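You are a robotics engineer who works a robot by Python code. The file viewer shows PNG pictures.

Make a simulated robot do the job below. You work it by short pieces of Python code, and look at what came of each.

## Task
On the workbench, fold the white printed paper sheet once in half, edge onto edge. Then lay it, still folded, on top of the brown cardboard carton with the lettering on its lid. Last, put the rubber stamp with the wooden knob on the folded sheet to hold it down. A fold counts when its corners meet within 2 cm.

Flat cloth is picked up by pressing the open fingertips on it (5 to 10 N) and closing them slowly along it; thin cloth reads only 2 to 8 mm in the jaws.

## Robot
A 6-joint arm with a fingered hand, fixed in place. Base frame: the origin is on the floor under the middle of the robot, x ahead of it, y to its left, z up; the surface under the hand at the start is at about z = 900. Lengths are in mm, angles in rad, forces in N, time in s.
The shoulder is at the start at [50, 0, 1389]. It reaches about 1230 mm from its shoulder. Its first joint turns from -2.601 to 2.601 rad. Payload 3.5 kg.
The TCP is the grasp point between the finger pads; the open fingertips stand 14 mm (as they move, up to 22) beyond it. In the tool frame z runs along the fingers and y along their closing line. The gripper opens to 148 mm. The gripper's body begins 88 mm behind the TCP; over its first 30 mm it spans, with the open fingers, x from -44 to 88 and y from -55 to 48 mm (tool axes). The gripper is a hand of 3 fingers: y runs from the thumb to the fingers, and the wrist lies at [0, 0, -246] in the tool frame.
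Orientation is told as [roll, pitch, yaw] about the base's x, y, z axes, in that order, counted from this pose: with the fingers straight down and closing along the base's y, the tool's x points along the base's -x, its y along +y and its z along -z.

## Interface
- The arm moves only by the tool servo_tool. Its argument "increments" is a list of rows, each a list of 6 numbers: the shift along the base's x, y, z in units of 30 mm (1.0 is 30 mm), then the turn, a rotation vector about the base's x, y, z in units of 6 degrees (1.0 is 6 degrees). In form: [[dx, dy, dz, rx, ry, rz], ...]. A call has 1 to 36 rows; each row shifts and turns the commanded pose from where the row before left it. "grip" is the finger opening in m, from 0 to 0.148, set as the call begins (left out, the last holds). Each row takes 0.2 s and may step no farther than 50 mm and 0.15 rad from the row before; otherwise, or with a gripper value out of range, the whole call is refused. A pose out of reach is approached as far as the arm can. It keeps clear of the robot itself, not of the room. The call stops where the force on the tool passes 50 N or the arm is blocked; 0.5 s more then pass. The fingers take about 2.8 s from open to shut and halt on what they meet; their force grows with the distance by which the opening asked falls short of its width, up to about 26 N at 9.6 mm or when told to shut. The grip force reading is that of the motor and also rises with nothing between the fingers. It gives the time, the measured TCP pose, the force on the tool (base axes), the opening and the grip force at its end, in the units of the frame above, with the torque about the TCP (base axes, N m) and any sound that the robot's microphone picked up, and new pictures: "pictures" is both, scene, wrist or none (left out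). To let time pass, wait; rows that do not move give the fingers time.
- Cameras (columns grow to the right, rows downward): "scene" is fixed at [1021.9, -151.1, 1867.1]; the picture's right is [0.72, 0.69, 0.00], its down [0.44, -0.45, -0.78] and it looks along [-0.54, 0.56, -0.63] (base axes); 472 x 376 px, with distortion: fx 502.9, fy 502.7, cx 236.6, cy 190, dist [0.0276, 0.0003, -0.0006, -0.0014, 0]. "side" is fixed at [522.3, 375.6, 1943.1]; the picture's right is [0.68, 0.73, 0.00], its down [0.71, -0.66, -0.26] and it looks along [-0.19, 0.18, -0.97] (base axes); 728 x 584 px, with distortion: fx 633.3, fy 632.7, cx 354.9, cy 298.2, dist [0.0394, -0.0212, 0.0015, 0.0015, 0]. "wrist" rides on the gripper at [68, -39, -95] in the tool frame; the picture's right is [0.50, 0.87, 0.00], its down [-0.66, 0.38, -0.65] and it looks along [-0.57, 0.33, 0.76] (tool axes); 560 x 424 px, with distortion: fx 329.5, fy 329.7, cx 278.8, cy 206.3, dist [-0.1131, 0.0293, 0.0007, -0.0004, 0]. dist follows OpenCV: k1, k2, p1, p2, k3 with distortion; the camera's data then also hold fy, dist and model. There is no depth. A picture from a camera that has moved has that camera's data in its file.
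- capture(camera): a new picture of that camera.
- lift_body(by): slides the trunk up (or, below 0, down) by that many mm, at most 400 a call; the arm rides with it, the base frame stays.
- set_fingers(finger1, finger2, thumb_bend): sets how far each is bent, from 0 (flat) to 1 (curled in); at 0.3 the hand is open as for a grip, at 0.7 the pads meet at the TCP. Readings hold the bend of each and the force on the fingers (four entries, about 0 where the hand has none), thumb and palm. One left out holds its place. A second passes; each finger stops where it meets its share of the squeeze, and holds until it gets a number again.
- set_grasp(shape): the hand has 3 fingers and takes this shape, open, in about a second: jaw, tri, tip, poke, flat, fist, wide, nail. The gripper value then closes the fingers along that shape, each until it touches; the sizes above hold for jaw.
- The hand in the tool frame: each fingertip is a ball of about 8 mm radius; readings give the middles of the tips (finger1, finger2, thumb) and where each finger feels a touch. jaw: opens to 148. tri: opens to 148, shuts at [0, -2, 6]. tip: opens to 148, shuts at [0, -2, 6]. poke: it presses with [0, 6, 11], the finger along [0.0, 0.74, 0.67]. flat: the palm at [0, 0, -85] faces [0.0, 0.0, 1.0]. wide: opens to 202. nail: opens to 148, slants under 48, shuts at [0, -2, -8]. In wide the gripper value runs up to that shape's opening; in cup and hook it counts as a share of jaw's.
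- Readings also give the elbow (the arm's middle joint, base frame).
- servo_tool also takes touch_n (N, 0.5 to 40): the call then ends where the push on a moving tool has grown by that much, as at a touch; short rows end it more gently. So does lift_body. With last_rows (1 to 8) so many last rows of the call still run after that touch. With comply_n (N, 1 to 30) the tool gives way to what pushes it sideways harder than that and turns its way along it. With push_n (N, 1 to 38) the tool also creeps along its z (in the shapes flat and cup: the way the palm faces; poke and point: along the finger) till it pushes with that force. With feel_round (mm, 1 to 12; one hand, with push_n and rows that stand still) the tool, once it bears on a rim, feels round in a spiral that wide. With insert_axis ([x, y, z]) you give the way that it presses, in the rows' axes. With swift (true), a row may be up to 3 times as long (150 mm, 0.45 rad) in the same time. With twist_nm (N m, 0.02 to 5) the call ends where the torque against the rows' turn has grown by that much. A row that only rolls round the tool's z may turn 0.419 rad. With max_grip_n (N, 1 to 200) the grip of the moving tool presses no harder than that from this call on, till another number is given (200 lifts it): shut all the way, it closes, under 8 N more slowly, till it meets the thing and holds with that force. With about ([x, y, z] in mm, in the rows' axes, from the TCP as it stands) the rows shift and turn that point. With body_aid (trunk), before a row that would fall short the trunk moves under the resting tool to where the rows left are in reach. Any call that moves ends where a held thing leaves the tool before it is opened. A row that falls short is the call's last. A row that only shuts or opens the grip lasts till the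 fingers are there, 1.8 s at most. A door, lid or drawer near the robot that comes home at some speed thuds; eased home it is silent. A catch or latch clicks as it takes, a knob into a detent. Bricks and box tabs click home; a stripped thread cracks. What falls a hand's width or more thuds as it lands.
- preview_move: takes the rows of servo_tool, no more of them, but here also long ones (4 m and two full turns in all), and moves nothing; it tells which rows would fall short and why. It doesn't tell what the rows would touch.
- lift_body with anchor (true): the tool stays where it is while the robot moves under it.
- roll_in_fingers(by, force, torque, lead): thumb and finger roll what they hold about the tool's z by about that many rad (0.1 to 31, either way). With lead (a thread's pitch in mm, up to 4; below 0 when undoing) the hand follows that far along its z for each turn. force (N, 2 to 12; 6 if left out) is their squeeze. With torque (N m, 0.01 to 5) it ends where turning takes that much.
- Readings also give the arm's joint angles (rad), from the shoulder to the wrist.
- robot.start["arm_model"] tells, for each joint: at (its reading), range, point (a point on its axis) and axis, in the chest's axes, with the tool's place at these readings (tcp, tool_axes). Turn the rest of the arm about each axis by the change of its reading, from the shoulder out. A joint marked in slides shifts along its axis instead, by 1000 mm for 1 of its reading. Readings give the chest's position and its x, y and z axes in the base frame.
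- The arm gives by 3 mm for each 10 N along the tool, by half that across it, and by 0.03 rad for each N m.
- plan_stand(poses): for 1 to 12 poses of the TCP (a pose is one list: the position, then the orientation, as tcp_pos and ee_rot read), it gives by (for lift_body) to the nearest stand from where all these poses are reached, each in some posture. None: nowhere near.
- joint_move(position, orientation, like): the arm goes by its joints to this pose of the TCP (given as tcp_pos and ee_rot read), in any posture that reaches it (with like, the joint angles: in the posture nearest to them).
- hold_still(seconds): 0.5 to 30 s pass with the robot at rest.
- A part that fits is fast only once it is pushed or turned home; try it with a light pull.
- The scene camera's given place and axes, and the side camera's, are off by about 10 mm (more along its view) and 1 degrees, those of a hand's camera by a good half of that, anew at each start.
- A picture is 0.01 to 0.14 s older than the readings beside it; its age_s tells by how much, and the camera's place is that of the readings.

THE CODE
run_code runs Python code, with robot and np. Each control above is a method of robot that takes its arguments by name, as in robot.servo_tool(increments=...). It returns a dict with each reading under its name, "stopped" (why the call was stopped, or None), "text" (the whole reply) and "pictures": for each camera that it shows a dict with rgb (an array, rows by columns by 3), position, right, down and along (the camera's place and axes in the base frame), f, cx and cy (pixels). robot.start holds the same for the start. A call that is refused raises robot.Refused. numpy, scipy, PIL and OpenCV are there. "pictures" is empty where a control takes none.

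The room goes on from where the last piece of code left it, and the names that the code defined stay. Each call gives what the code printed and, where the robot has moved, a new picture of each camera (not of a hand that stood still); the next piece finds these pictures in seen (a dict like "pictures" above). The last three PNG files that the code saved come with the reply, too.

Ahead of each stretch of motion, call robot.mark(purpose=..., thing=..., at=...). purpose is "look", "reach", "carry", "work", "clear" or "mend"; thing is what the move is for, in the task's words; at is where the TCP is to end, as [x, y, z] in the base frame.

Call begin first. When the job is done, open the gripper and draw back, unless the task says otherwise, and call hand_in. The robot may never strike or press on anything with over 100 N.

Request:
begin()

```text
The code runs in /workdir/runs/start0.
t: 0.0
tcp_pos: [261.4, 507.4, 1143.4]
ee_rot: [0.0, -0.001, 0.0]
ft_force: [0.9, 0.0, 0.3]
ft_torque: [0.02, 0.01, -0.01]
opening: 148.2
grip_force: 0.1
shape: jaw
bend: [0.3, 0.3, 0.3]
finger forces: [0.0, 0.0, 0.0, 0.0, 0.0, 0.1]
fingertips: [[71.0, 40.7, 6.0], [-71.2, 40.7, 6.2], [0.1, -81.2, 5.6]]
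joint angles: [-1.175, 0.0, 0.054, 0.054, 0.0, -1.571, -0.396]
elbow: [223.9, 416.3, 1386.8]
trunk travel left (down, up): [-904.0, 66.0]
chest position: [1.6, -0.7, 1388.8]
chest axes: [[1.0, 0.0, 0.0], [0.0, 1.0, -0.0001], [0.0, 0.0001, 1.0]]
at 0 s; pictures: scene, wrist, side
```

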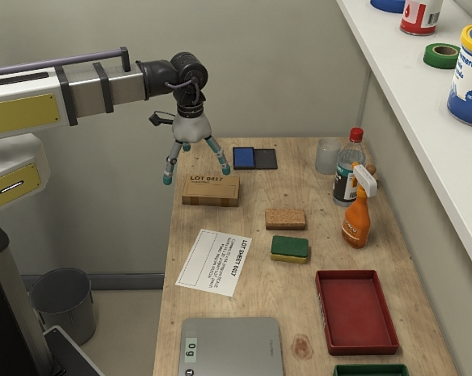

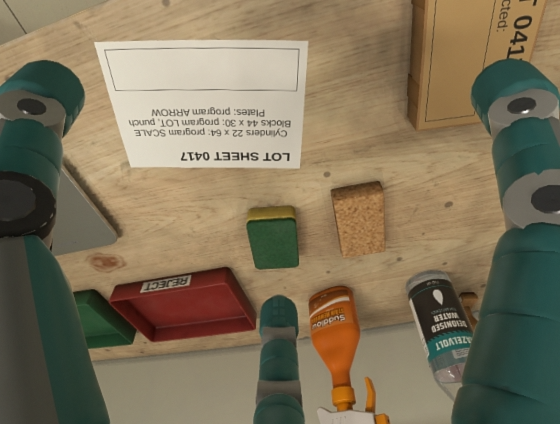

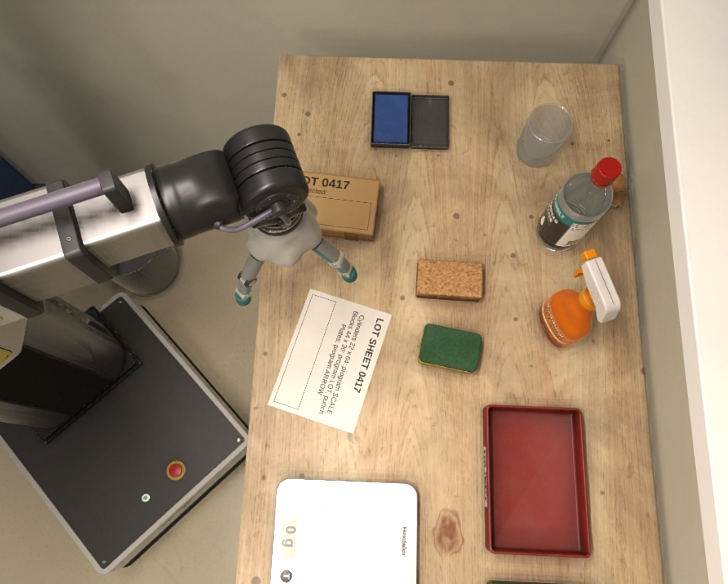

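```python
import cv2, json
from PIL import Image
st=robot.start
print({k:(v if k not in('pictures','text') else None) for k,v in st.items()})
for c,p in st['pictures'].items():
    print(c,{k:v for k,v in p.items() if k!='rgb'})
def save(name,rgb,box=None,s=3):
    im=Image.fromarray(np.asarray(rgb).astype(np.uint8))
    if box: im=im.crop(box)
    im=im.resize((int(im.width*s),int(im.height*s)),Image.BICUBIC); im.save(name)
P0=st['pictures']
save('a.png',P0['side']['rgb'],(480,60,680,360),4)
save('b.png',P0['scene']['rgb'],(290,100,420,260),7)
save('c.png',P0['wrist']['rgb'],(370,230,560,424),5)
```

```text
{'stopped': None, 'text': None, 't': 0.0, 'tcp_pos': [261.4, 507.4, 1143.4], 'ee_rot': [0.0, -0.001, 0.0], 'ft_force': [0.9, 0.0, 0.3], 'ft_torque': [0.02, 0.01, -0.01], 'opening': 148.2, 'grip_force': 0.1, 'shape': 'jaw', 'bend': [0.3, 0.3, 0.3], 'finger forces': [0.0, 0.0, 0.0, 0.0, 0.0, 0.1], 'fingertips': [[71.0, 40.7, 6.0], [-71.2, 40.7, 6.2], [0.1, -81.2, 5.6]], 'joint angles': [-1.175, 0.0, 0.054, 0.054, 0.0, -1.571, -0.396], 'elbow': [223.9, 416.3, 1386.8], 'trunk travel left (down, up)': [-904.0, 66.0], 'chest position': [1.6, -0.7, 1388.8], 'chest axes': [[1.0, 0.0, 0.0], [0.0, 1.0, -0.0001], [0.0, 0.0001, 1.0]], 'pictures': None, 'arm_model': {'at': [-1.17443, 0.0, 0.05463, 0.05463, 0.0, -1.5708, -0.39636], 'range': [[-2.56563, 2.56563], [0.0, 0.0], [0.0, 0.27925], [0.0, 0.27925], [-2.86234, 2.86234], [-2.00713, 2.00713], [-3.00197, 3.00197]], 'point': [[50.0, -0.2, -109.9], [50.0, -0.2, 0.1], [194.7, 345.4, 0.1], [223.5, 414.3, 0.1], [223.5, 414.3, 0.1], [262.1, 506.6, 0.1], [262.1, 506.6, -64.9]], 'axis': [[0.0, 0.0001, -1.0], [0.0, 0.0, 0.0], [0.3861, 0.9225, 0.0001], [0.3861, 0.9225, 0.0001], [0.3861, 0.9225, 0.0001], [0.9225, -0.3861, 0.0], [0.0, 0.0001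, -1.0]], 'slides': [False, False, True, True, False, False, False], 'tcp': [262.1, 506.6, -245.5], 'tool_axes': [[-1.0, 0.0, 0.0], [0.0, 1.0, 0.0001], [0.0, 0.0001, -1.0]]}}
scene {'position': array([1021.9, -151.1, 1867.1]), 'right': array([0.7195, 0.6945, 0.    ]), 'down': array([ 0.4368, -0.4525, -0.7775]), 'along': array([-0.54  ,  0.5594, -0.6289]), 'f': 502.9, 'cx': 236.6, 'cy': 190.0, 'fy': 502.7, 'dist': array([ 0.0276,  0.0003, -0.0006, -0.0014,  0.    ]), 'model': 'radial', 'age_s': 0.043}
wrist {'position': array([ 194.8,  468.3, 1238.6]), 'right': array([-4.996e-01,  8.662e-01,  4.000e-04]), 'down': array([0.6557, 0.3779, 0.6537]), 'along': array([ 0.5661,  0.3268, -0.7568]), 'f': 329.5, 'cx': 278.8, 'cy': 206.3, 'fy': 329.7, 'dist': array([-0.1131,  0.0293,  0.0007, -0.0004,  0.    ]), 'model': 'radial', 'age_s': 0.019}
side {'position': array([ 522.3,  375.6, 1943.1]), 'right': array([0.6826, 0.7308, 0.    ]), 'down': array([ 0.7062, -0.6596, -0.2571]), 'along': array([-0.1879,  0.1755, -0.9664]), 'f': 633.3, 'cx': 354.9, 'cy': 298.2, 'fy': 632.7, 'dist': array([ 0.0394, -0.0212,  0.0015,  0.0015,  0.    ]), 'model': 'radial', 'age_s': 0.062}
at 0 s; pictures: a.png, b.png, c.png
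```

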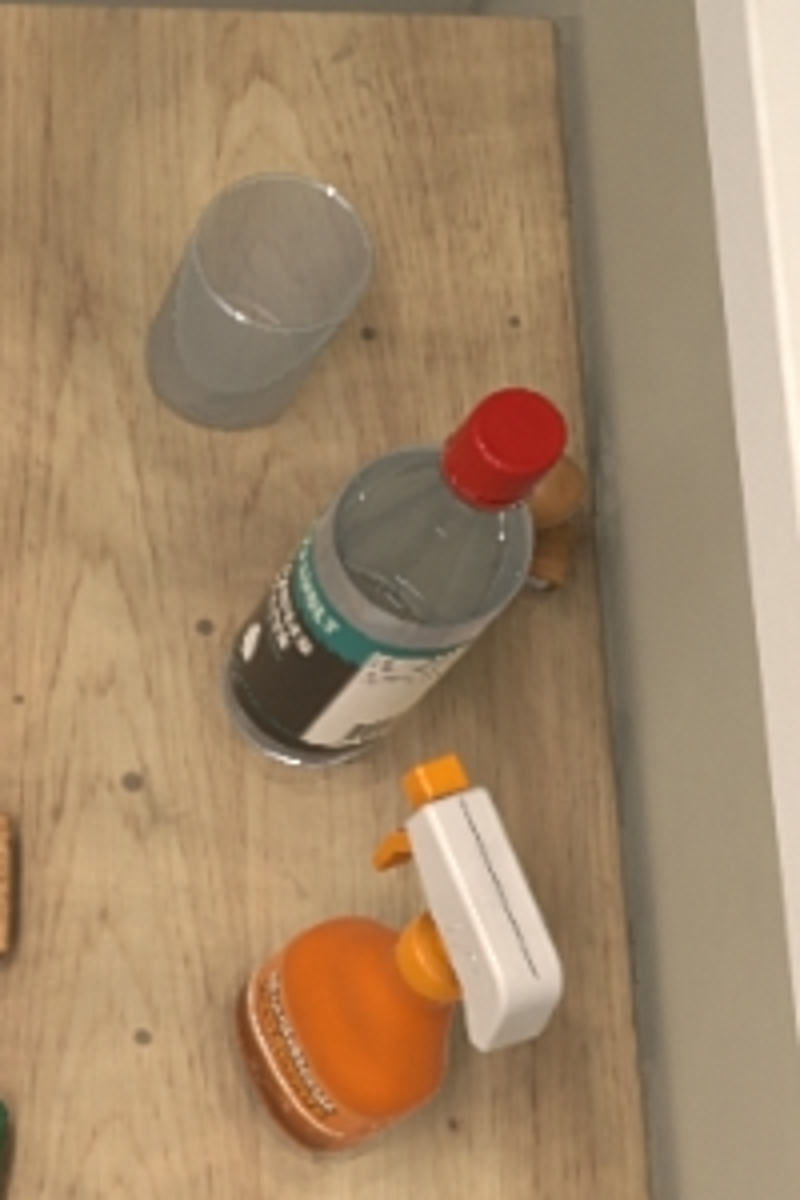

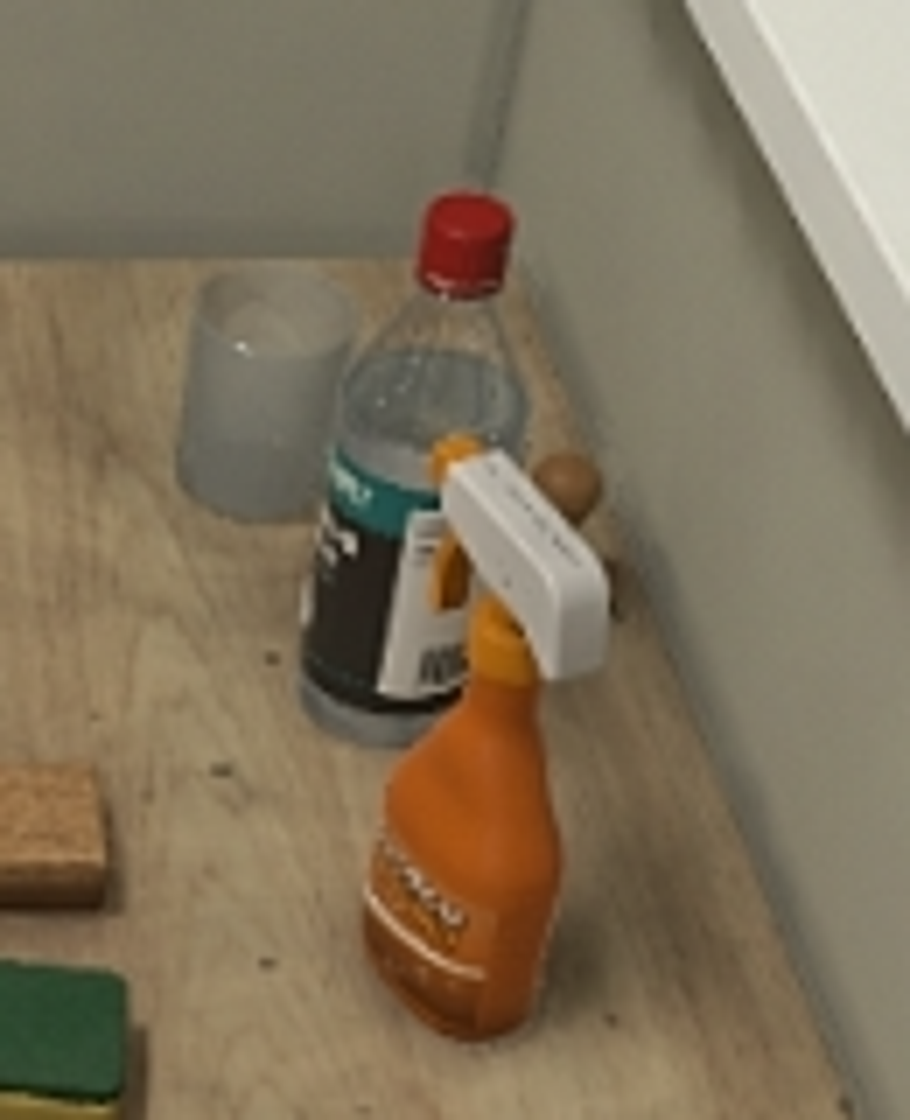

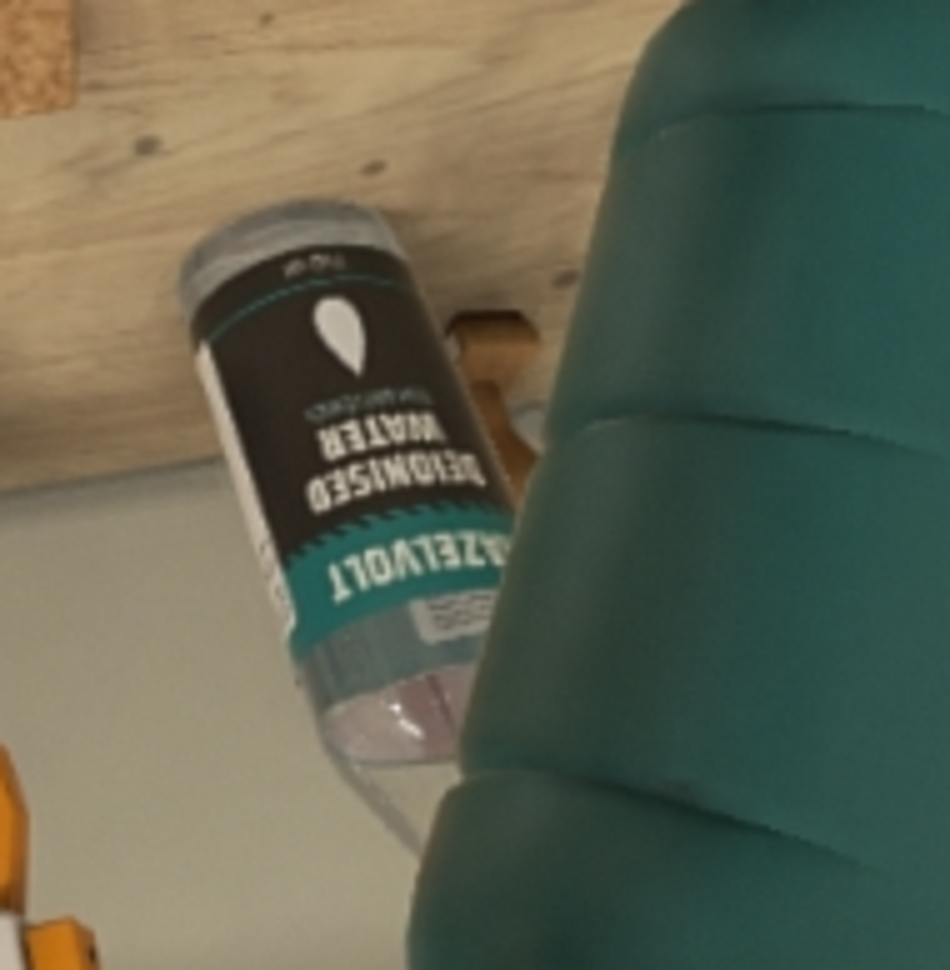

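```python
def K(p): return np.array([[p['f'],0,p['cx']],[0,p.get('fy',p['f']),p['cy']],[0,0,1.]])
def Rm(p): return np.array([p['right'],p['down'],p['along']],float)
def ray(p,uv):
    n=cv2.undistortPoints(np.array([[uv]],float),K(p),np.array(p['dist'],float))[0,0]
    d=Rm(p).T@np.array([n[0],n[1],1.]); return np.array(p['position'],float),d/np.linalg.norm(d)
def onz(p,uv,z=900):
    o,d=ray(p,uv); return o+d*(z-o[2])/d[2]
def proj(p,X):
    X=np.atleast_2d(np.array(X,float)); Xc=(X-np.array(p['position']))@Rm(p).T
    return cv2.projectPoints(Xc,np.zeros(3),np.zeros(3),K(p),np.array(p['dist'],float))[0][:,0]
def tri(*obs):
    A=np.zeros((3,3));b=np.zeros(3);rs=[]
    for p,uv in obs:
        o,d=ray(p,uv);M=np.eye(3)-np.outer(d,d);A+=M;b+=M@o;rs.append((o,M))
    X=np.linalg.solve(A,b); return X,[round(float(np.linalg.norm(M@(X-o))),1) for o,M in rs]
from PIL import ImageDraw
def grid(name,rgb,box,s=4,step=20,pts=None):
    im=Image.fromarray(np.asarray(rgb).astype(np.uint8)).crop(box)
    im=im.resize((int(im.width*s),int(im.height*s)),Image.BICUBIC); d=ImageDraw.Draw(im)
    for x in range((box[0]//step+1)*step,box[2],step):
        X=(x+.5-box[0])*s; d.line([(X,0),(X,8)],fill=(255,0,0)); d.text((X+2,8),str(x),fill=(255,0,0))
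        for y in range((box[1]//step+1)*step,box[3],step):
            Y=(y+.5-box[1])*s; d.ellipse([X-1,Y-1,X+1,Y+1],fill=(255,0,0))
    for y in range((box[1]//step+1)*step,box[3],step):
        Y=(y+.5-box[1])*s; d.line([(0,Y),(8,Y)],fill=(255,0,0)); d.text((10,Y-5),str(y),fill=(255,0,0))
    if pts is not None:
        for x,y in pts:
            X=(x+.5-box[0])*s;Y=(y+.5-box[1])*s; d.ellipse([X-3,Y-3,X+3,Y+3],outline=(0,0,255))
    im.save(name)
np.set_printoptions(precision=1,suppress=True)
grid('a.png',P0['side']['rgb'],(220,160,420,450),4)
grid('b.png',P0['scene']['rgb'],(150,130,320,310),6)
grid('c.png',P0['wrist']['rgb'],(70,0,560,200),3)
```

```text
at 0 s; pictures: a.png, b.png, c.png
```

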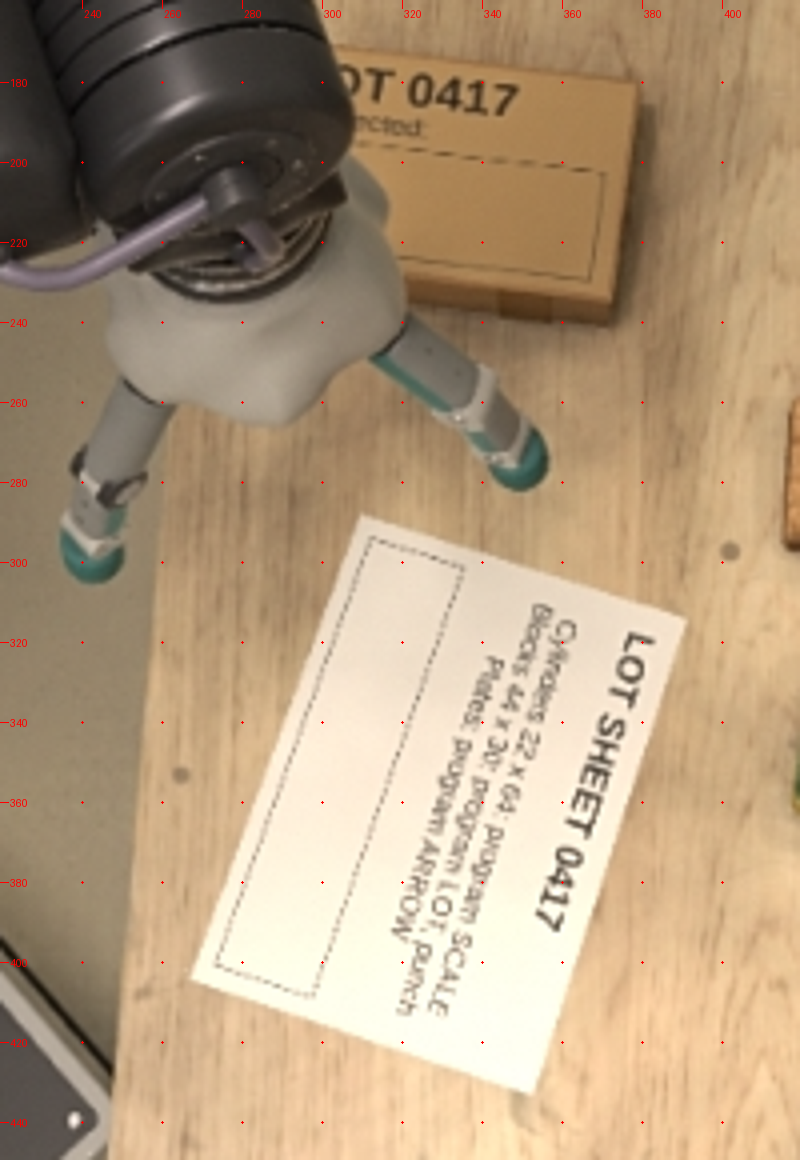

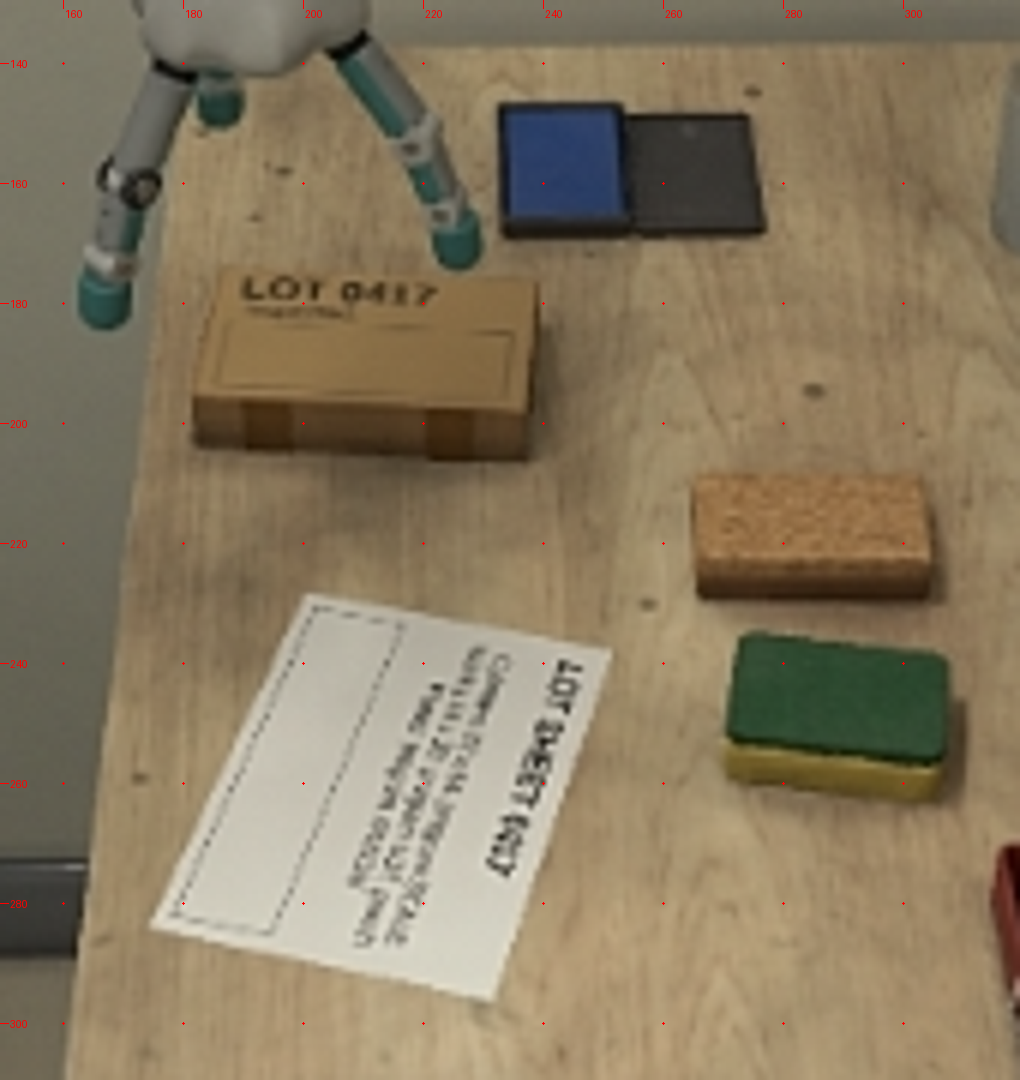

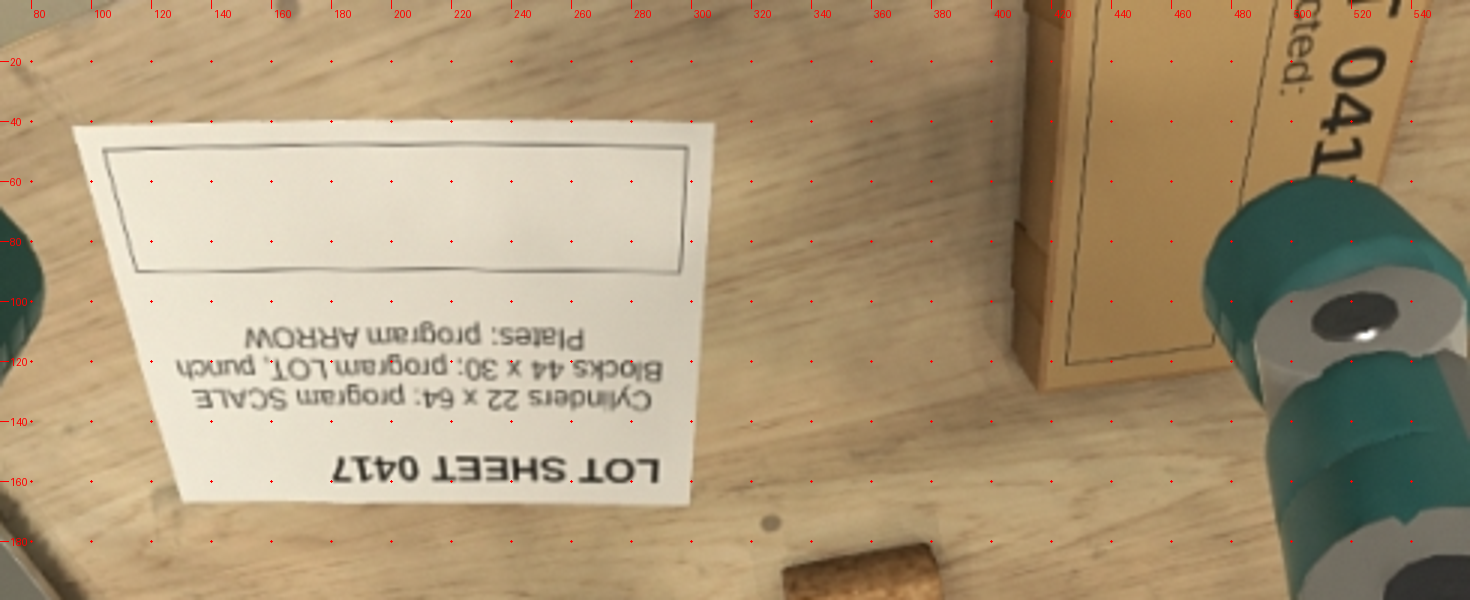

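```python
def u(box,s,x,y): return (box[0]+x/s-.5, box[1]+y/s-.5)
sd=lambda x,y:u((220,160),4,x,y); sc=lambda x,y:u((150,130),6,x,y); wr=lambda x,y:u((70,0),3,x,y)
S,C,W=P0['side'],P0['scene'],P0['wrist']
obs={'A':(sd(361,514),sc(308,593),wr(714,123)),
'B':(sd(687,620),sc(612,650),wr(690,506)),
'C':(sd(533,1095),sc(492,1001),wr(182,501)),
'D':(sd(190,978),sc(149,927),wr(72,126)),
'spot':(sd(730,551),sc(648,603),wr(771,523)),
'cart_near_right_top':(sd(616,299),sc(531,410),wr(1043,391)),
}
for k,(a,b,c) in obs.items():
    print(k,tri((S,a),(C,b),(W,c)),'|',onz(S,a),onz(C,b),onz(W,c))
# fingertips
print('thumb',proj(S,[261.4,507.4-81.2,1143.4-5.6]),sd(92,552),proj(C,[261.4,507.4-81.2,1143.4-5.6]),sc(104,303))
print('f2',proj(S,[261.4+71.2,507.4+40.7,1143.4-6]),sd(519,460),proj(C,[261.4+71.2,507.4+40.7,1143.4-6]),sc(457,245))
sd2=lambda x,y:u((480,60),4,x,y); sc2=lambda x,y:u((290,100),7,x,y); wr2=lambda x,y:u((370,230),5,x,y)
print('knob',tri((S,sd2(548,491)),(C,sc2(566,487))))
print('cap',tri((S,sd2(517,428)),(C,sc2(467,215))))
print('glass top',tri((S,sd2(282,252)),(C,sc2(274,310))))
print('nozzle',tri((S,sd2(432,768)),(C,sc2(455,450))))
print('spray back',tri((S,sd2(535,1000)),(C,sc2(578,590))))
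for n,q in [('table far right',sd2(553,18)),('table right',sd2(650,1195))]: print(n,onz(S,q))
for q in [(279,57),(260,270),(237,583),(618,65),(663,583)]: print(q,onz(S,q))
```

```text
A (array([248.7, 521.8, 905.4]), [6.2, 10.5, 9.8]) | [253.5 520.9 900. ] [238.  517.2 900. ] [250.8 532.8 900. ]
B (array([376. , 590.8, 908.5]), [7.7, 10.4, 10.6]) | [382.3 590.5 900. ] [365.4 587.7 900. ] [381.3 605.6 900. ]
C (array([477. , 410.8, 905. ]), [5.2, 10.4, 10.0]) | [481.5 408.9 900. ] [467.2 405.8 900. ] [484.  419.7 900. ]
D (array([348.6, 340. , 902.3]), [4.1, 10.5, 9.2]) | [352.1 338.6 900. ] [338.1 335.  900. ] [352.8 347.9 900. ]
spot (array([366.7, 624.3, 909. ]), [7.6, 9.7, 9.7]) | [373.  624.8 900. ] [356.4 622.1 900. ] [371.5 639.5 900. ]
cart_near_right_top (array([259.7, 656.2, 943.5]), [8.0, 8.7, 8.4]) | [256.9 668.  900. ] [220.5 685.1 900. ] [266.9 694.8 900. ]
thumb [[248.  290.2]] (242.5, 297.5) [[174.9 178.9]] (166.83333333333334, 180.0)
f2 [[352.3 267.8]] (349.25, 274.5) [[232.3 169.4]] (225.66666666666669, 170.33333333333334)
knob (array([478.6, 993.4, 978.3]), [7.4, 7.4])
cap (array([ 464. ,  891.7, 1152.8]), [6.1, 6.1])
glass top (array([ 336.2,  975. , 1010.5]), [7.3, 7.3])
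nozzle (array([ 526.7,  795.6, 1124.3]), [5.1, 5.1])
spray back (array([ 602.7,  758.6, 1123.5]), [6.5, 6.5])
table far right [ 322.7 1233.8  900. ]
table right [716.9 840.8 900. ]
(279, 57) [-123.4  782.2  900. ]
(260, 270) [170.9 479.8 900. ]
(237, 583) [523.  130.8 900. ]
(618, 65) [ 324.5 1232.5  900. ]
(663, 583) [958.  600.8 900. ]
at 0 s; pictures: none, as the robot has not moved
```

```python
from scipy.ndimage import map_coordinates, gaussian_filter
from scipy.spatial.transform import Rotation as Rot
from scipy.optimize import least_squares
def und(p,uv): 
    return cv2.undistortPoints(np.array(uv,float).reshape(-1,1,2),K(p),np.array(p['dist'],float))[:,0]
def dis(p,n):
    n=np.atleast_2d(n); return cv2.projectPoints(np.c_[n,np.ones(len(n))],np.zeros(3),np.zeros(3),K(p),np.array(p['dist'],float))[0][:,0]
def edgepts(p,a,b,w=3,lo=.08,hi=.92,N=40,ch=2):
    g=np.asarray(p['rgb'])[:,:,ch].astype(float)
    na,nb=und(p,[a,b]); q=dis(p,na+np.linspace(lo,hi,N)[:,None]*(nb-na))
    d=np.array(b)-np.array(a); d=d/np.linalg.norm(d); nn=np.array([-d[1],d[0]]); s=np.arange(-w,w+.01,.1); out=[]
    for x in q:
        v=map_coordinates(g,[x[1]+s*nn[1],x[0]+s*nn[0]],order=1); dv=np.abs(np.gradient(gaussian_filter(v,4)))
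        k=dv.argmax(); m=dv>dv[k]*.5; out.append(x+nn*(s[m]*dv[m]).sum()/dv[m].sum())
    return np.array(out)
def fitline(n):
    for _ in range(3):
        c=n.mean(0); v=np.linalg.svd(n-c)[2][1]; r=(n-c)@v; n=n[np.abs(r)<2.5*r.std()+1e-9]
    return np.r_[v,-v@c]
def quad(p,cs,**k):
    L=[fitline(und(p,edgepts(p,cs[i],cs[(i+1)%4],**k))) for i in range(4)]
    o=[]
    for i in range(4):
        x=np.cross(L[i-1],L[i]); o.append(dis(p,x[:2]/x[2])[0])
    return np.array(o)
Q0={}
for j,(n,p) in enumerate([('side',S),('scene',C),('wrist',W)]):
    Q0[n]=quad(p,[obs[k][j] for k in 'ABCD']); X=np.array([onz(p,q) for q in Q0[n]])
    print(n,Q0[n].ravel(),X.mean(0),[round(np.linalg.norm(X[i]-X[(i+1)%4]),1) for i in range(4)],np.degrees(np.arctan2(*(X[0]+X[1]-X[2]-X[3])[[1,0]])))
r=robot.preview_move(increments=[[3.4,-1.2,-5,0,0,0],[0,0,-2.6,0,0,0]]);print(r['text'])
im=np.asarray(W['rgb']).astype(float)[30:180,85:320]
im=np.clip((im.mean(2)-190)*5,0,255); save('a.png',im,None,4)
grid('b.png',S['rgb'],(0,0,728,584),2,40)
grid('c.png',C['rgb'],(0,0,472,376),3,40)
```

```text
side [309.7 288.1 391.3 314.2 352.7 433.5 267.  404.4] [367.4 464.6 900. ] [np.float64(146.3), np.float64(207.9), np.float64(147.2), np.float64(207.7)] 118.54310562564822
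scene [200.6 228.2 251.8 238.  231.5 296.3 174.5 284.1] [352.3 461.5 900. ] [np.float64(147.4), np.float64(207.8), np.float64(146.8), np.float64(208.5)] 119.08996238124716
wrist [307.9  40.4 299.4 168.1 130.1 166.6  93.5  41.8] [367.3 476.5 900. ] [np.float64(149.4), np.float64(212.4), np.float64(149.5), np.float64(211.5)] 119.00542968014831
would fall short: row 1, 2 (row 1: the arm can't take that pose from this posture; short by 184.0 mm and 0.0 rad; no clear posture reaches the last pose from here; with body_aid the robot looks for a place from which the rows are in reach)
fingertips at the last pose, as now bent (base frame): [[293.0, 512.0, 909.0], [435.0, 512.0, 909.0], [364.0, 389.0, 909.0]]
at 0 s; pictures: scene, wrist, side, a.png, b.png, c.png
```

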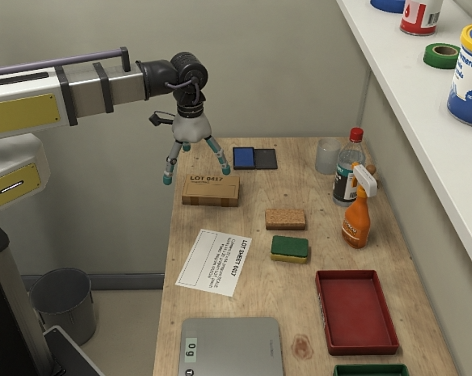

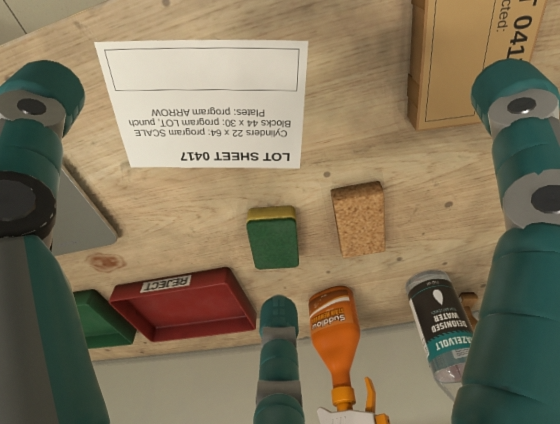

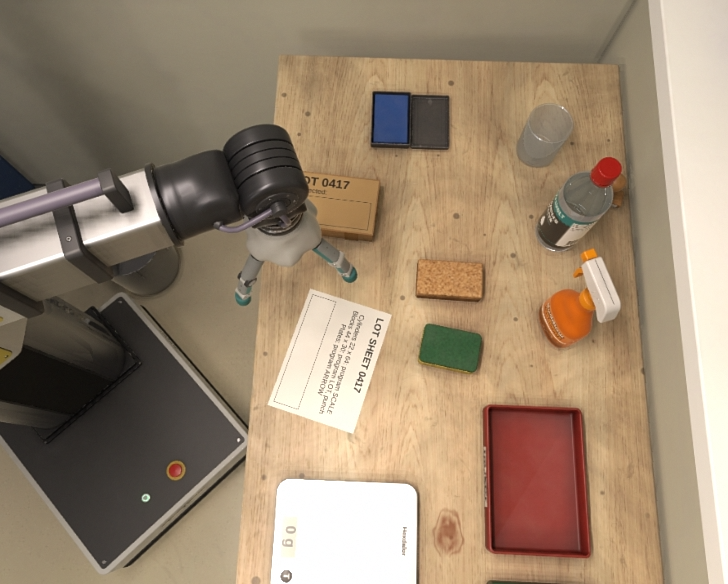

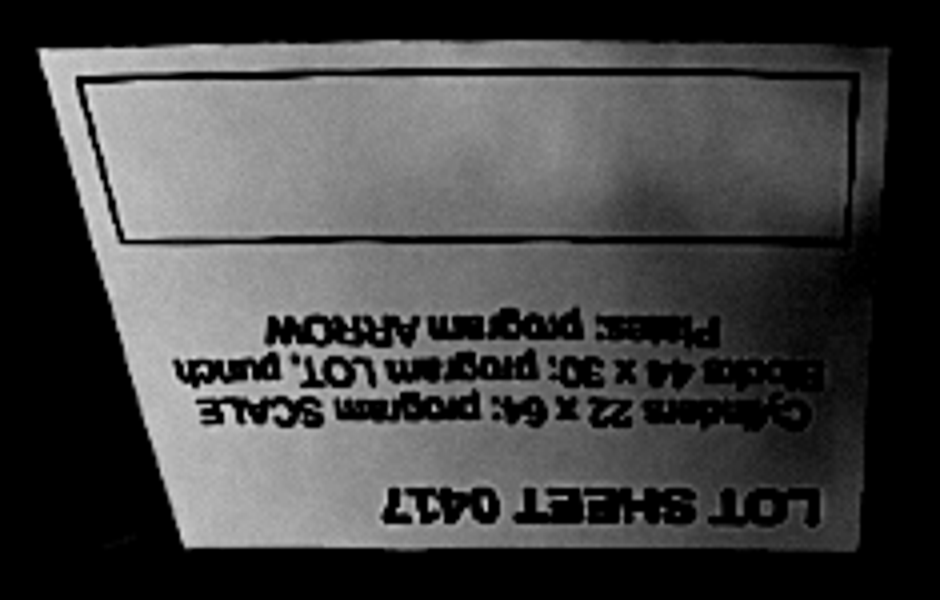

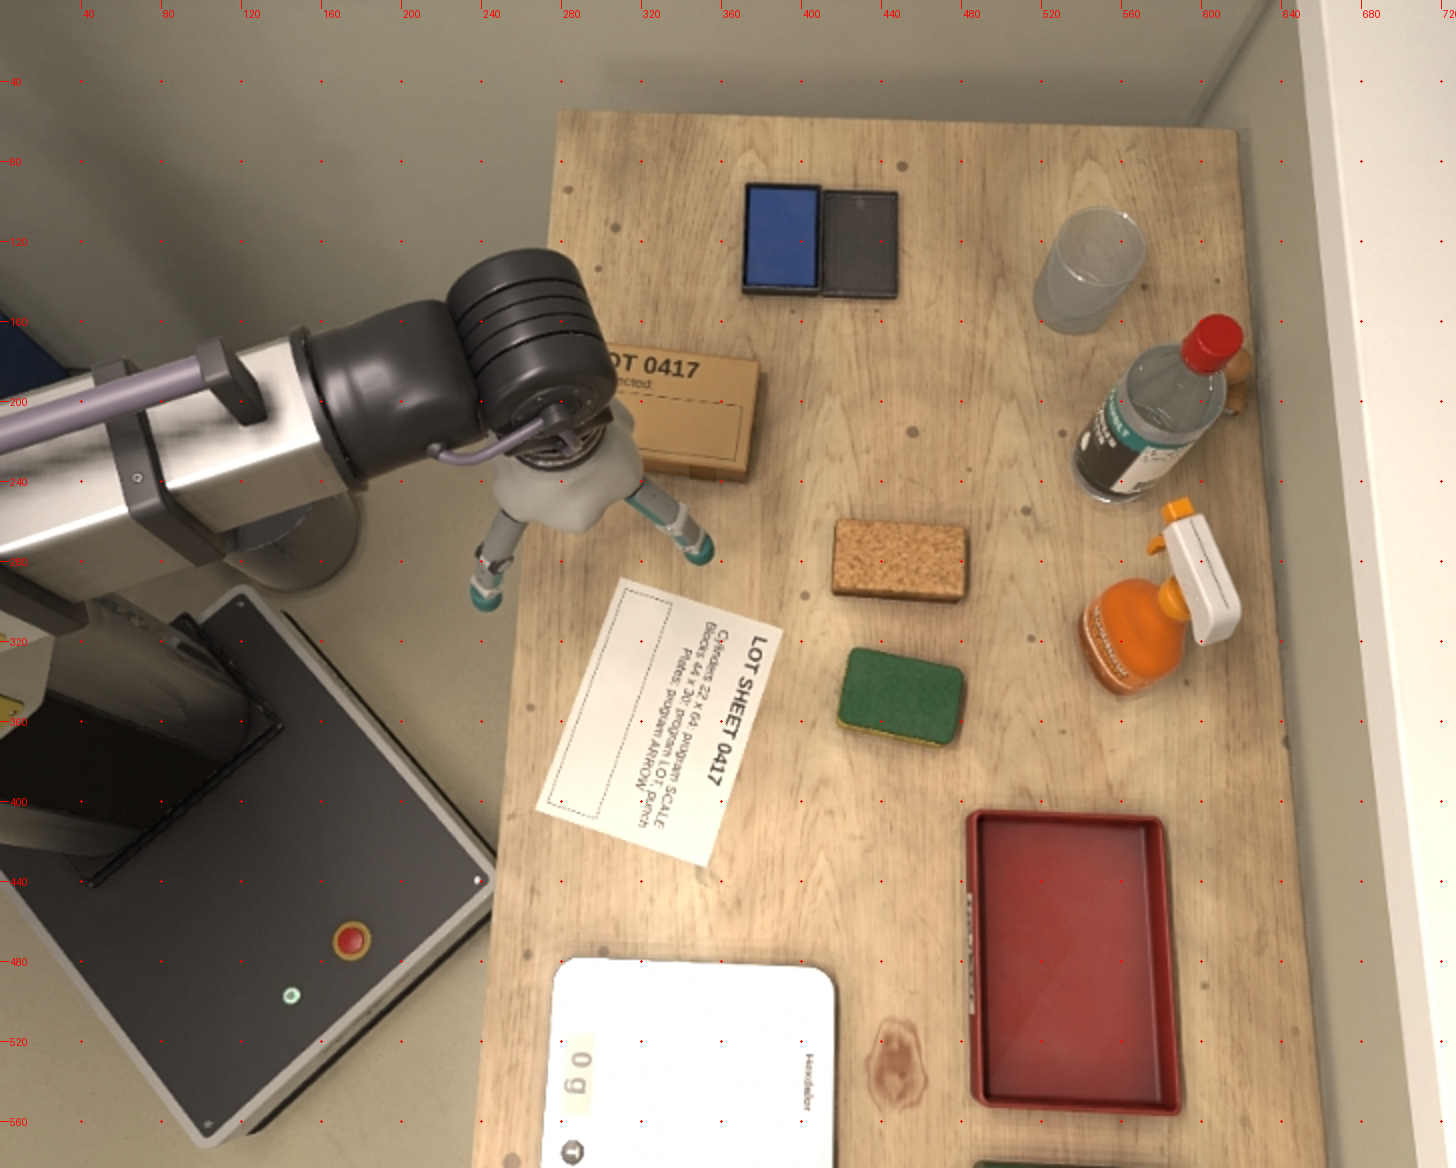

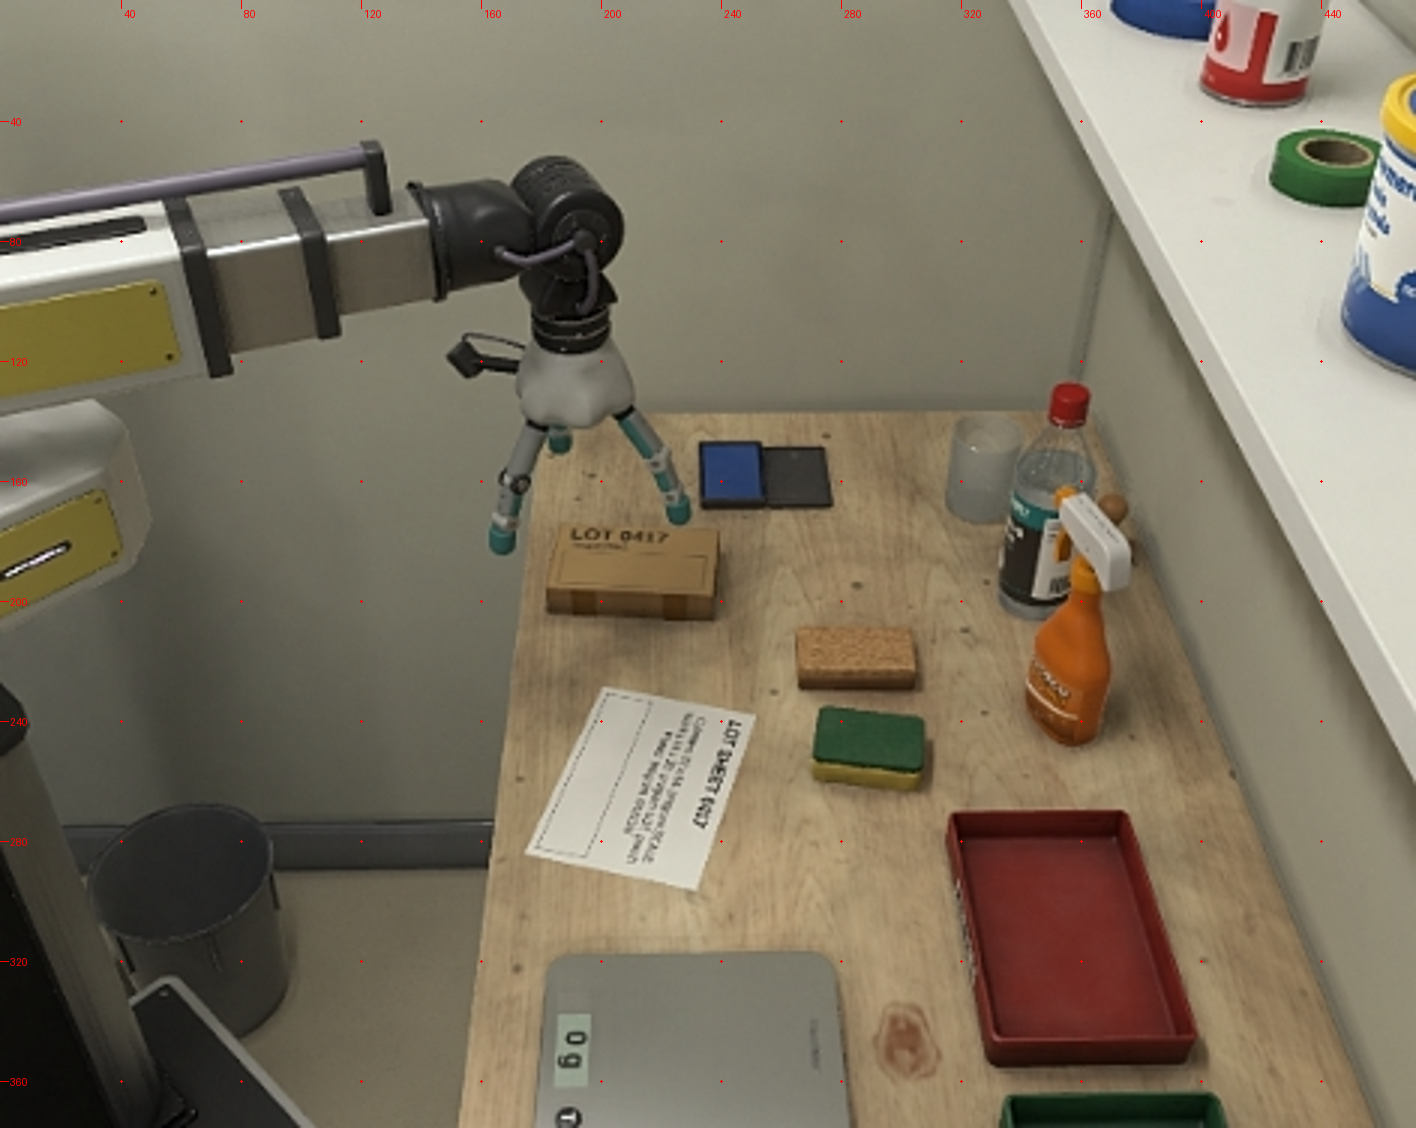

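```python
for dz in (-30,-40,-45,-50,-60,30,45,60):
    print(dz,robot.preview_move(increments=[[0,0,dz/30,0,0,0]])['text'][:200].replace('\n',' | '))
print(robot.preview_move(increments=[[0.3,-0.1,-0.5,0,0,0]]*10)['text'])
print(robot.plan_stand(poses=[[365,470,920,0,0,0]]))
print(robot.plan_stand(poses=[[365,470,920,0,0,0],[365,470,990,0,0,0]]))
# shelf front top edge: intersect planes from two cameras
def plane(p,a,b):
    o,d1=ray(p,a);_,d2=ray(p,b);n=np.cross(d1,d2);n/=np.linalg.norm(n);return n,n@o
n1,c1=plane(S,(1325/2,0),(1455/2,800/2)); n2,c2=plane(C,(1027/3,0),(1415/3,655/3))
d=np.cross(n1,n2); d/=np.linalg.norm(d); X=np.linalg.solve(np.array([n1,n2,d]),[c1,c2,d@[478,993,1400]]); print('shelf edge',X,d*100)
```

```text
-30 would fall short: row 1 (row 1: the arm can't take that pose from this posture; short by 30.0 mm and 0.0 rad; no clear posture reaches the last pose from here; with body_aid the robot looks for a plac
-40 would fall short: row 1 (row 1: the arm can't take that pose from this posture; short by 39.0 mm and 0.0 rad; no clear posture reaches the last pose from here; with body_aid the robot looks for a plac
-45 would fall short: row 1 (row 1: the arm can't take that pose from this posture; short by 44.0 mm and 0.0 rad; no clear posture reaches the last pose from here; with body_aid the robot looks for a plac
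-50 would fall short: row 1 (row 1: the arm can't take that pose from this posture; short by 49.0 mm and 0.0 rad; the last pose is in reach with the trunk moved by -50.0 mm; with body_aid the robot looks 
-60 would fall short: row 1 (row 1: the arm can't take that pose from this posture; short by 60.0 mm and 0.0 rad; no clear posture reaches the last pose from here; with body_aid the robot looks for a plac
30 would fall short: row 1 (row 1: the arm can't take that pose from this posture; short by 30.0 mm and 0.0 rad; no clear posture reaches the last pose from here; with body_aid the robot looks for a plac
45 would fall short: row 1 (row 1: the arm can't take that pose from this posture; short by 46.0 mm and 0.0 rad; no clear posture reaches the last pose from here; with body_aid the robot looks for a plac
60 would fall short: row 1 (row 1: the arm can't take that pose from this posture; short by 60.0 mm and 0.0 rad; no clear posture reaches the last pose from here; with body_aid the robot looks for a plac
would fall short: row 1, 2, 3, 4, 5, 6, 7, 8, 9, 10 (row 1: the arm can't take that pose from this posture; short by 17.0 mm and 0.0 rad; the last pose is in reach with the trunk moved by -150.0 mm; with body_aid the robot looks for a place from which the rows are in reach)
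fingertips at the last pose, as now bent (base frame): [[281.0, 518.0, 987.0], [423.0, 518.0, 987.0], [352.0, 395.0, 987.0]]
{'stopped': None, 'text': 'by: None', 'by': None, 'pictures': {}}
{'stopped': None, 'text': 'by: None', 'by': None, 'pictures': {}}
shelf edge [ 400.2  868.8 1452.5] [ 79.5 -57.7 -18.6]
at 0 s; pictures: scene, wrist, side
```

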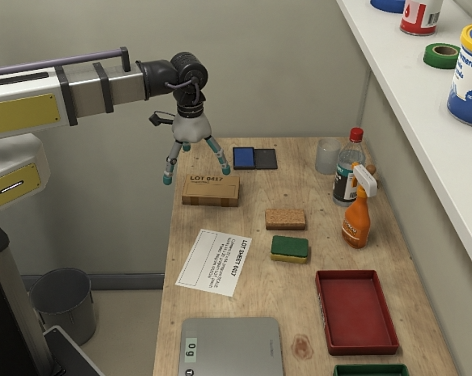

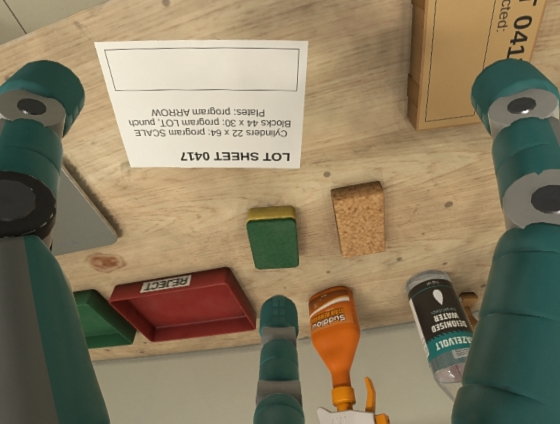

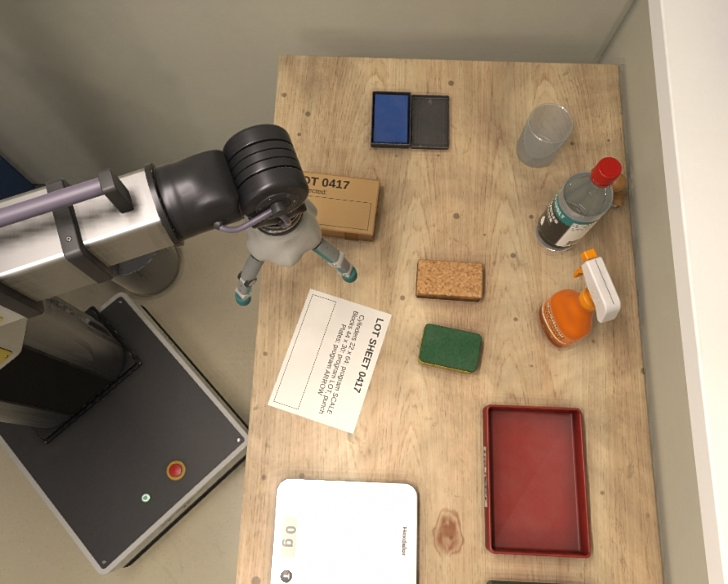

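```python
R0=np.diag([-1.,1,-1])
def Rof(r): return Rot.from_euler('xyz',r['ee_rot']).as_matrix()@R0
LOG=[]
def show(r):
    global cur
    cur=r; LOG.append(r)
    print({k:r[k] for k in r if k in('stopped','t','tcp_pos','ee_rot','ft_force','ft_torque','opening','grip_force','bend','finger forces','fingertips','joint angles','chest position') or k not in st and k not in('text','pictures')})
    return r
VIEWS=[(st,P0)]
def snap(cams=('wrist','side','scene')):
    d={}
    for c in cams:
        d.update(robot.capture(camera=c)['pictures'])
    VIEWS.append((cur,d)); return d
def ease(n):
    s=np.linspace(0,1,n+1); s=s*s*(3-2*s)*.6+.4*s; return np.diff(s)
robot.mark(purpose='reach',thing='white printed paper sheet',at=[382,480,922])
d=np.array([382,480,0])-np.array([261.4,507.4,0])
rows=[[*(d*w/30),0,0,0] for w in ease(7)]
rows[-1][2]=-8/30; rows.append([0,0,-10/30,0,0,0])
r=show(robot.servo_tool(increments=rows,grip=0.060)); print(r['text'])
```

```text
{'stopped': None, 't': 1.9, 'tcp_pos': [374.3, 481.2, 1142.7], 'ee_rot': [0.0, -0.001, 0.0], 'ft_force': [-0.7, -0.8, 0.7], 'ft_torque': [0.01, 0.01, -0.02], 'opening': 62.7, 'grip_force': 2.2, 'bend': [0.53, 0.53, 0.52], 'finger forces': [0.1, 0.0, 0.1, 0.0, 0.0, 0.0], 'fingertips': [[34.0, 20.5, 6.6], [-33.9, 20.1, 6.3], [-0.1, -42.0, 6.4]], 'joint angles': [-0.977, 0.0, 0.07, 0.07, 0.0, -1.571, -0.593], 'out of reach, approached as far as the arm can': "row 7 (row 7: the arm can't take that pose from this posture; short by 11.0 mm and 0.0 rad)", "joints allow a turn about the tool's z of": [3.491, -2.269], 'chest position': [1.6, -0.7, 1388.8]}
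t: 1.9
tcp_pos: [374.3, 481.2, 1142.7]
ee_rot: [0.0, -0.001, 0.0]
ft_force: [-0.7, -0.8, 0.7]
ft_torque: [0.01, 0.01, -0.02]
opening: 62.7
grip_force: 2.2
shape: jaw
bend: [0.53, 0.53, 0.52]
finger forces: [0.1, 0.0, 0.1, 0.0, 0.0, 0.0]
fingertips: [[34.0, 20.5, 6.6], [-33.9, 20.1, 6.3], [-0.1, -42.0, 6.4]]
joint angles: [-0.977, 0.0, 0.07, 0.07, 0.0, -1.571, -0.593]
elbow: [316.8, 398.8, 1389.5]
out of reach, approached as far as the arm can: row 7 (row 7: the arm can't take that pose from this posture; short by 11.0 mm and 0.0 rad)
joints allow a turn about the tool's z of: [3.491, -2.269]
trunk travel left (down, up): [-904.0, 66.0]
chest position: [1.6, -0.7, 1388.8]
chest axes: [[1.0, 0.0, 0.0], [0.0, 1.0, -0.0001], [0.0, 0.0001, 1.0]]
at 2 s; pictures: scene, wrist, side
```

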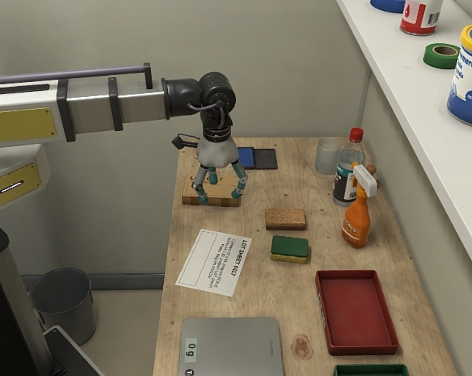

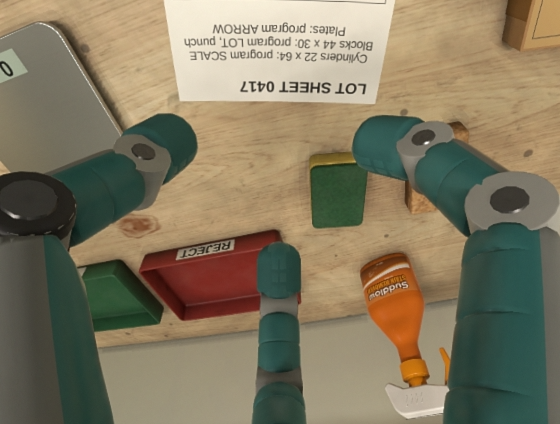

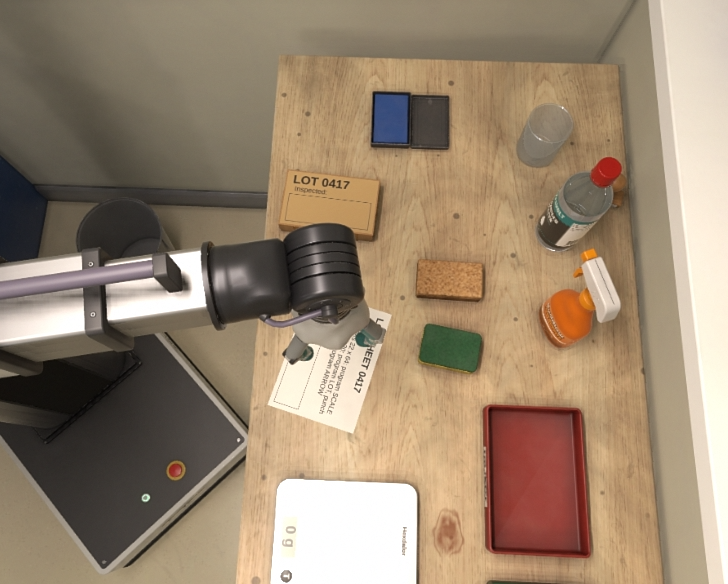

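```python
snap()
robot.mark(purpose='reach',thing='white printed paper sheet',at=[378,480,915])
show(robot.set_fingers(finger2=0.15))
show(robot.lift_body(by=-185))
V=snap()
grid('a.png',V['wrist']['rgb'],(0,0,560,424),2,40)
grid('b.png',V['scene']['rgb'],(140,130,300,310),6,20)
```

```text
{'stopped': None, 't': 3.2, 'tcp_pos': [374.2, 481.3, 1142.7], 'ee_rot': [0.0, -0.001, 0.0], 'ft_force': [0.6, 0.5, 0.3], 'mean force': [0.08, -0.06, -0.04], 'ft_torque': [-0.05, 0.03, 0.04], 'opening': 47.7, 'grip_force': 0.0, 'bend': [0.56, 0.23, 0.53], 'finger forces': [0.0, 0.0, 0.1, 0.0, 0.0, 0.0], 'fingertips': [[29.8, 17.3, 5.8], [-78.2, 45.9, 1.6], [-0.3, -38.0, 4.9]], 'joint angles': [-0.977, 0.0, 0.07, 0.07, 0.0, -1.571, -0.593], 'chest position': [1.6, -0.7, 1388.8]}
{'stopped': None, 't': 5.6, 'tcp_pos': [374.5, 480.2, 957.5], 'ee_rot': [0.0, -0.001, 0.0], 'ft_force': [0.3, 0.3, 0.2], 'ft_torque': [0.0, -0.02, -0.01], 'opening': 47.7, 'grip_force': 0.1, 'bend': [0.56, 0.15, 0.53], 'finger forces': [0.0, 0.0, 0.0, 0.0, 0.0, 0.0], 'fingertips': [[29.8, 17.3, 5.8], [-85.7, 49.0, -3.0], [-0.3, -38.0, 4.9]], 'joint angles': [-0.977, 0.0, 0.07, 0.07, 0.0, -1.571, -0.593], 'chest position': [0.0, 0.3, 1204.6]}
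at 6 s; pictures: scene, wrist, side, a.png, b.png
```

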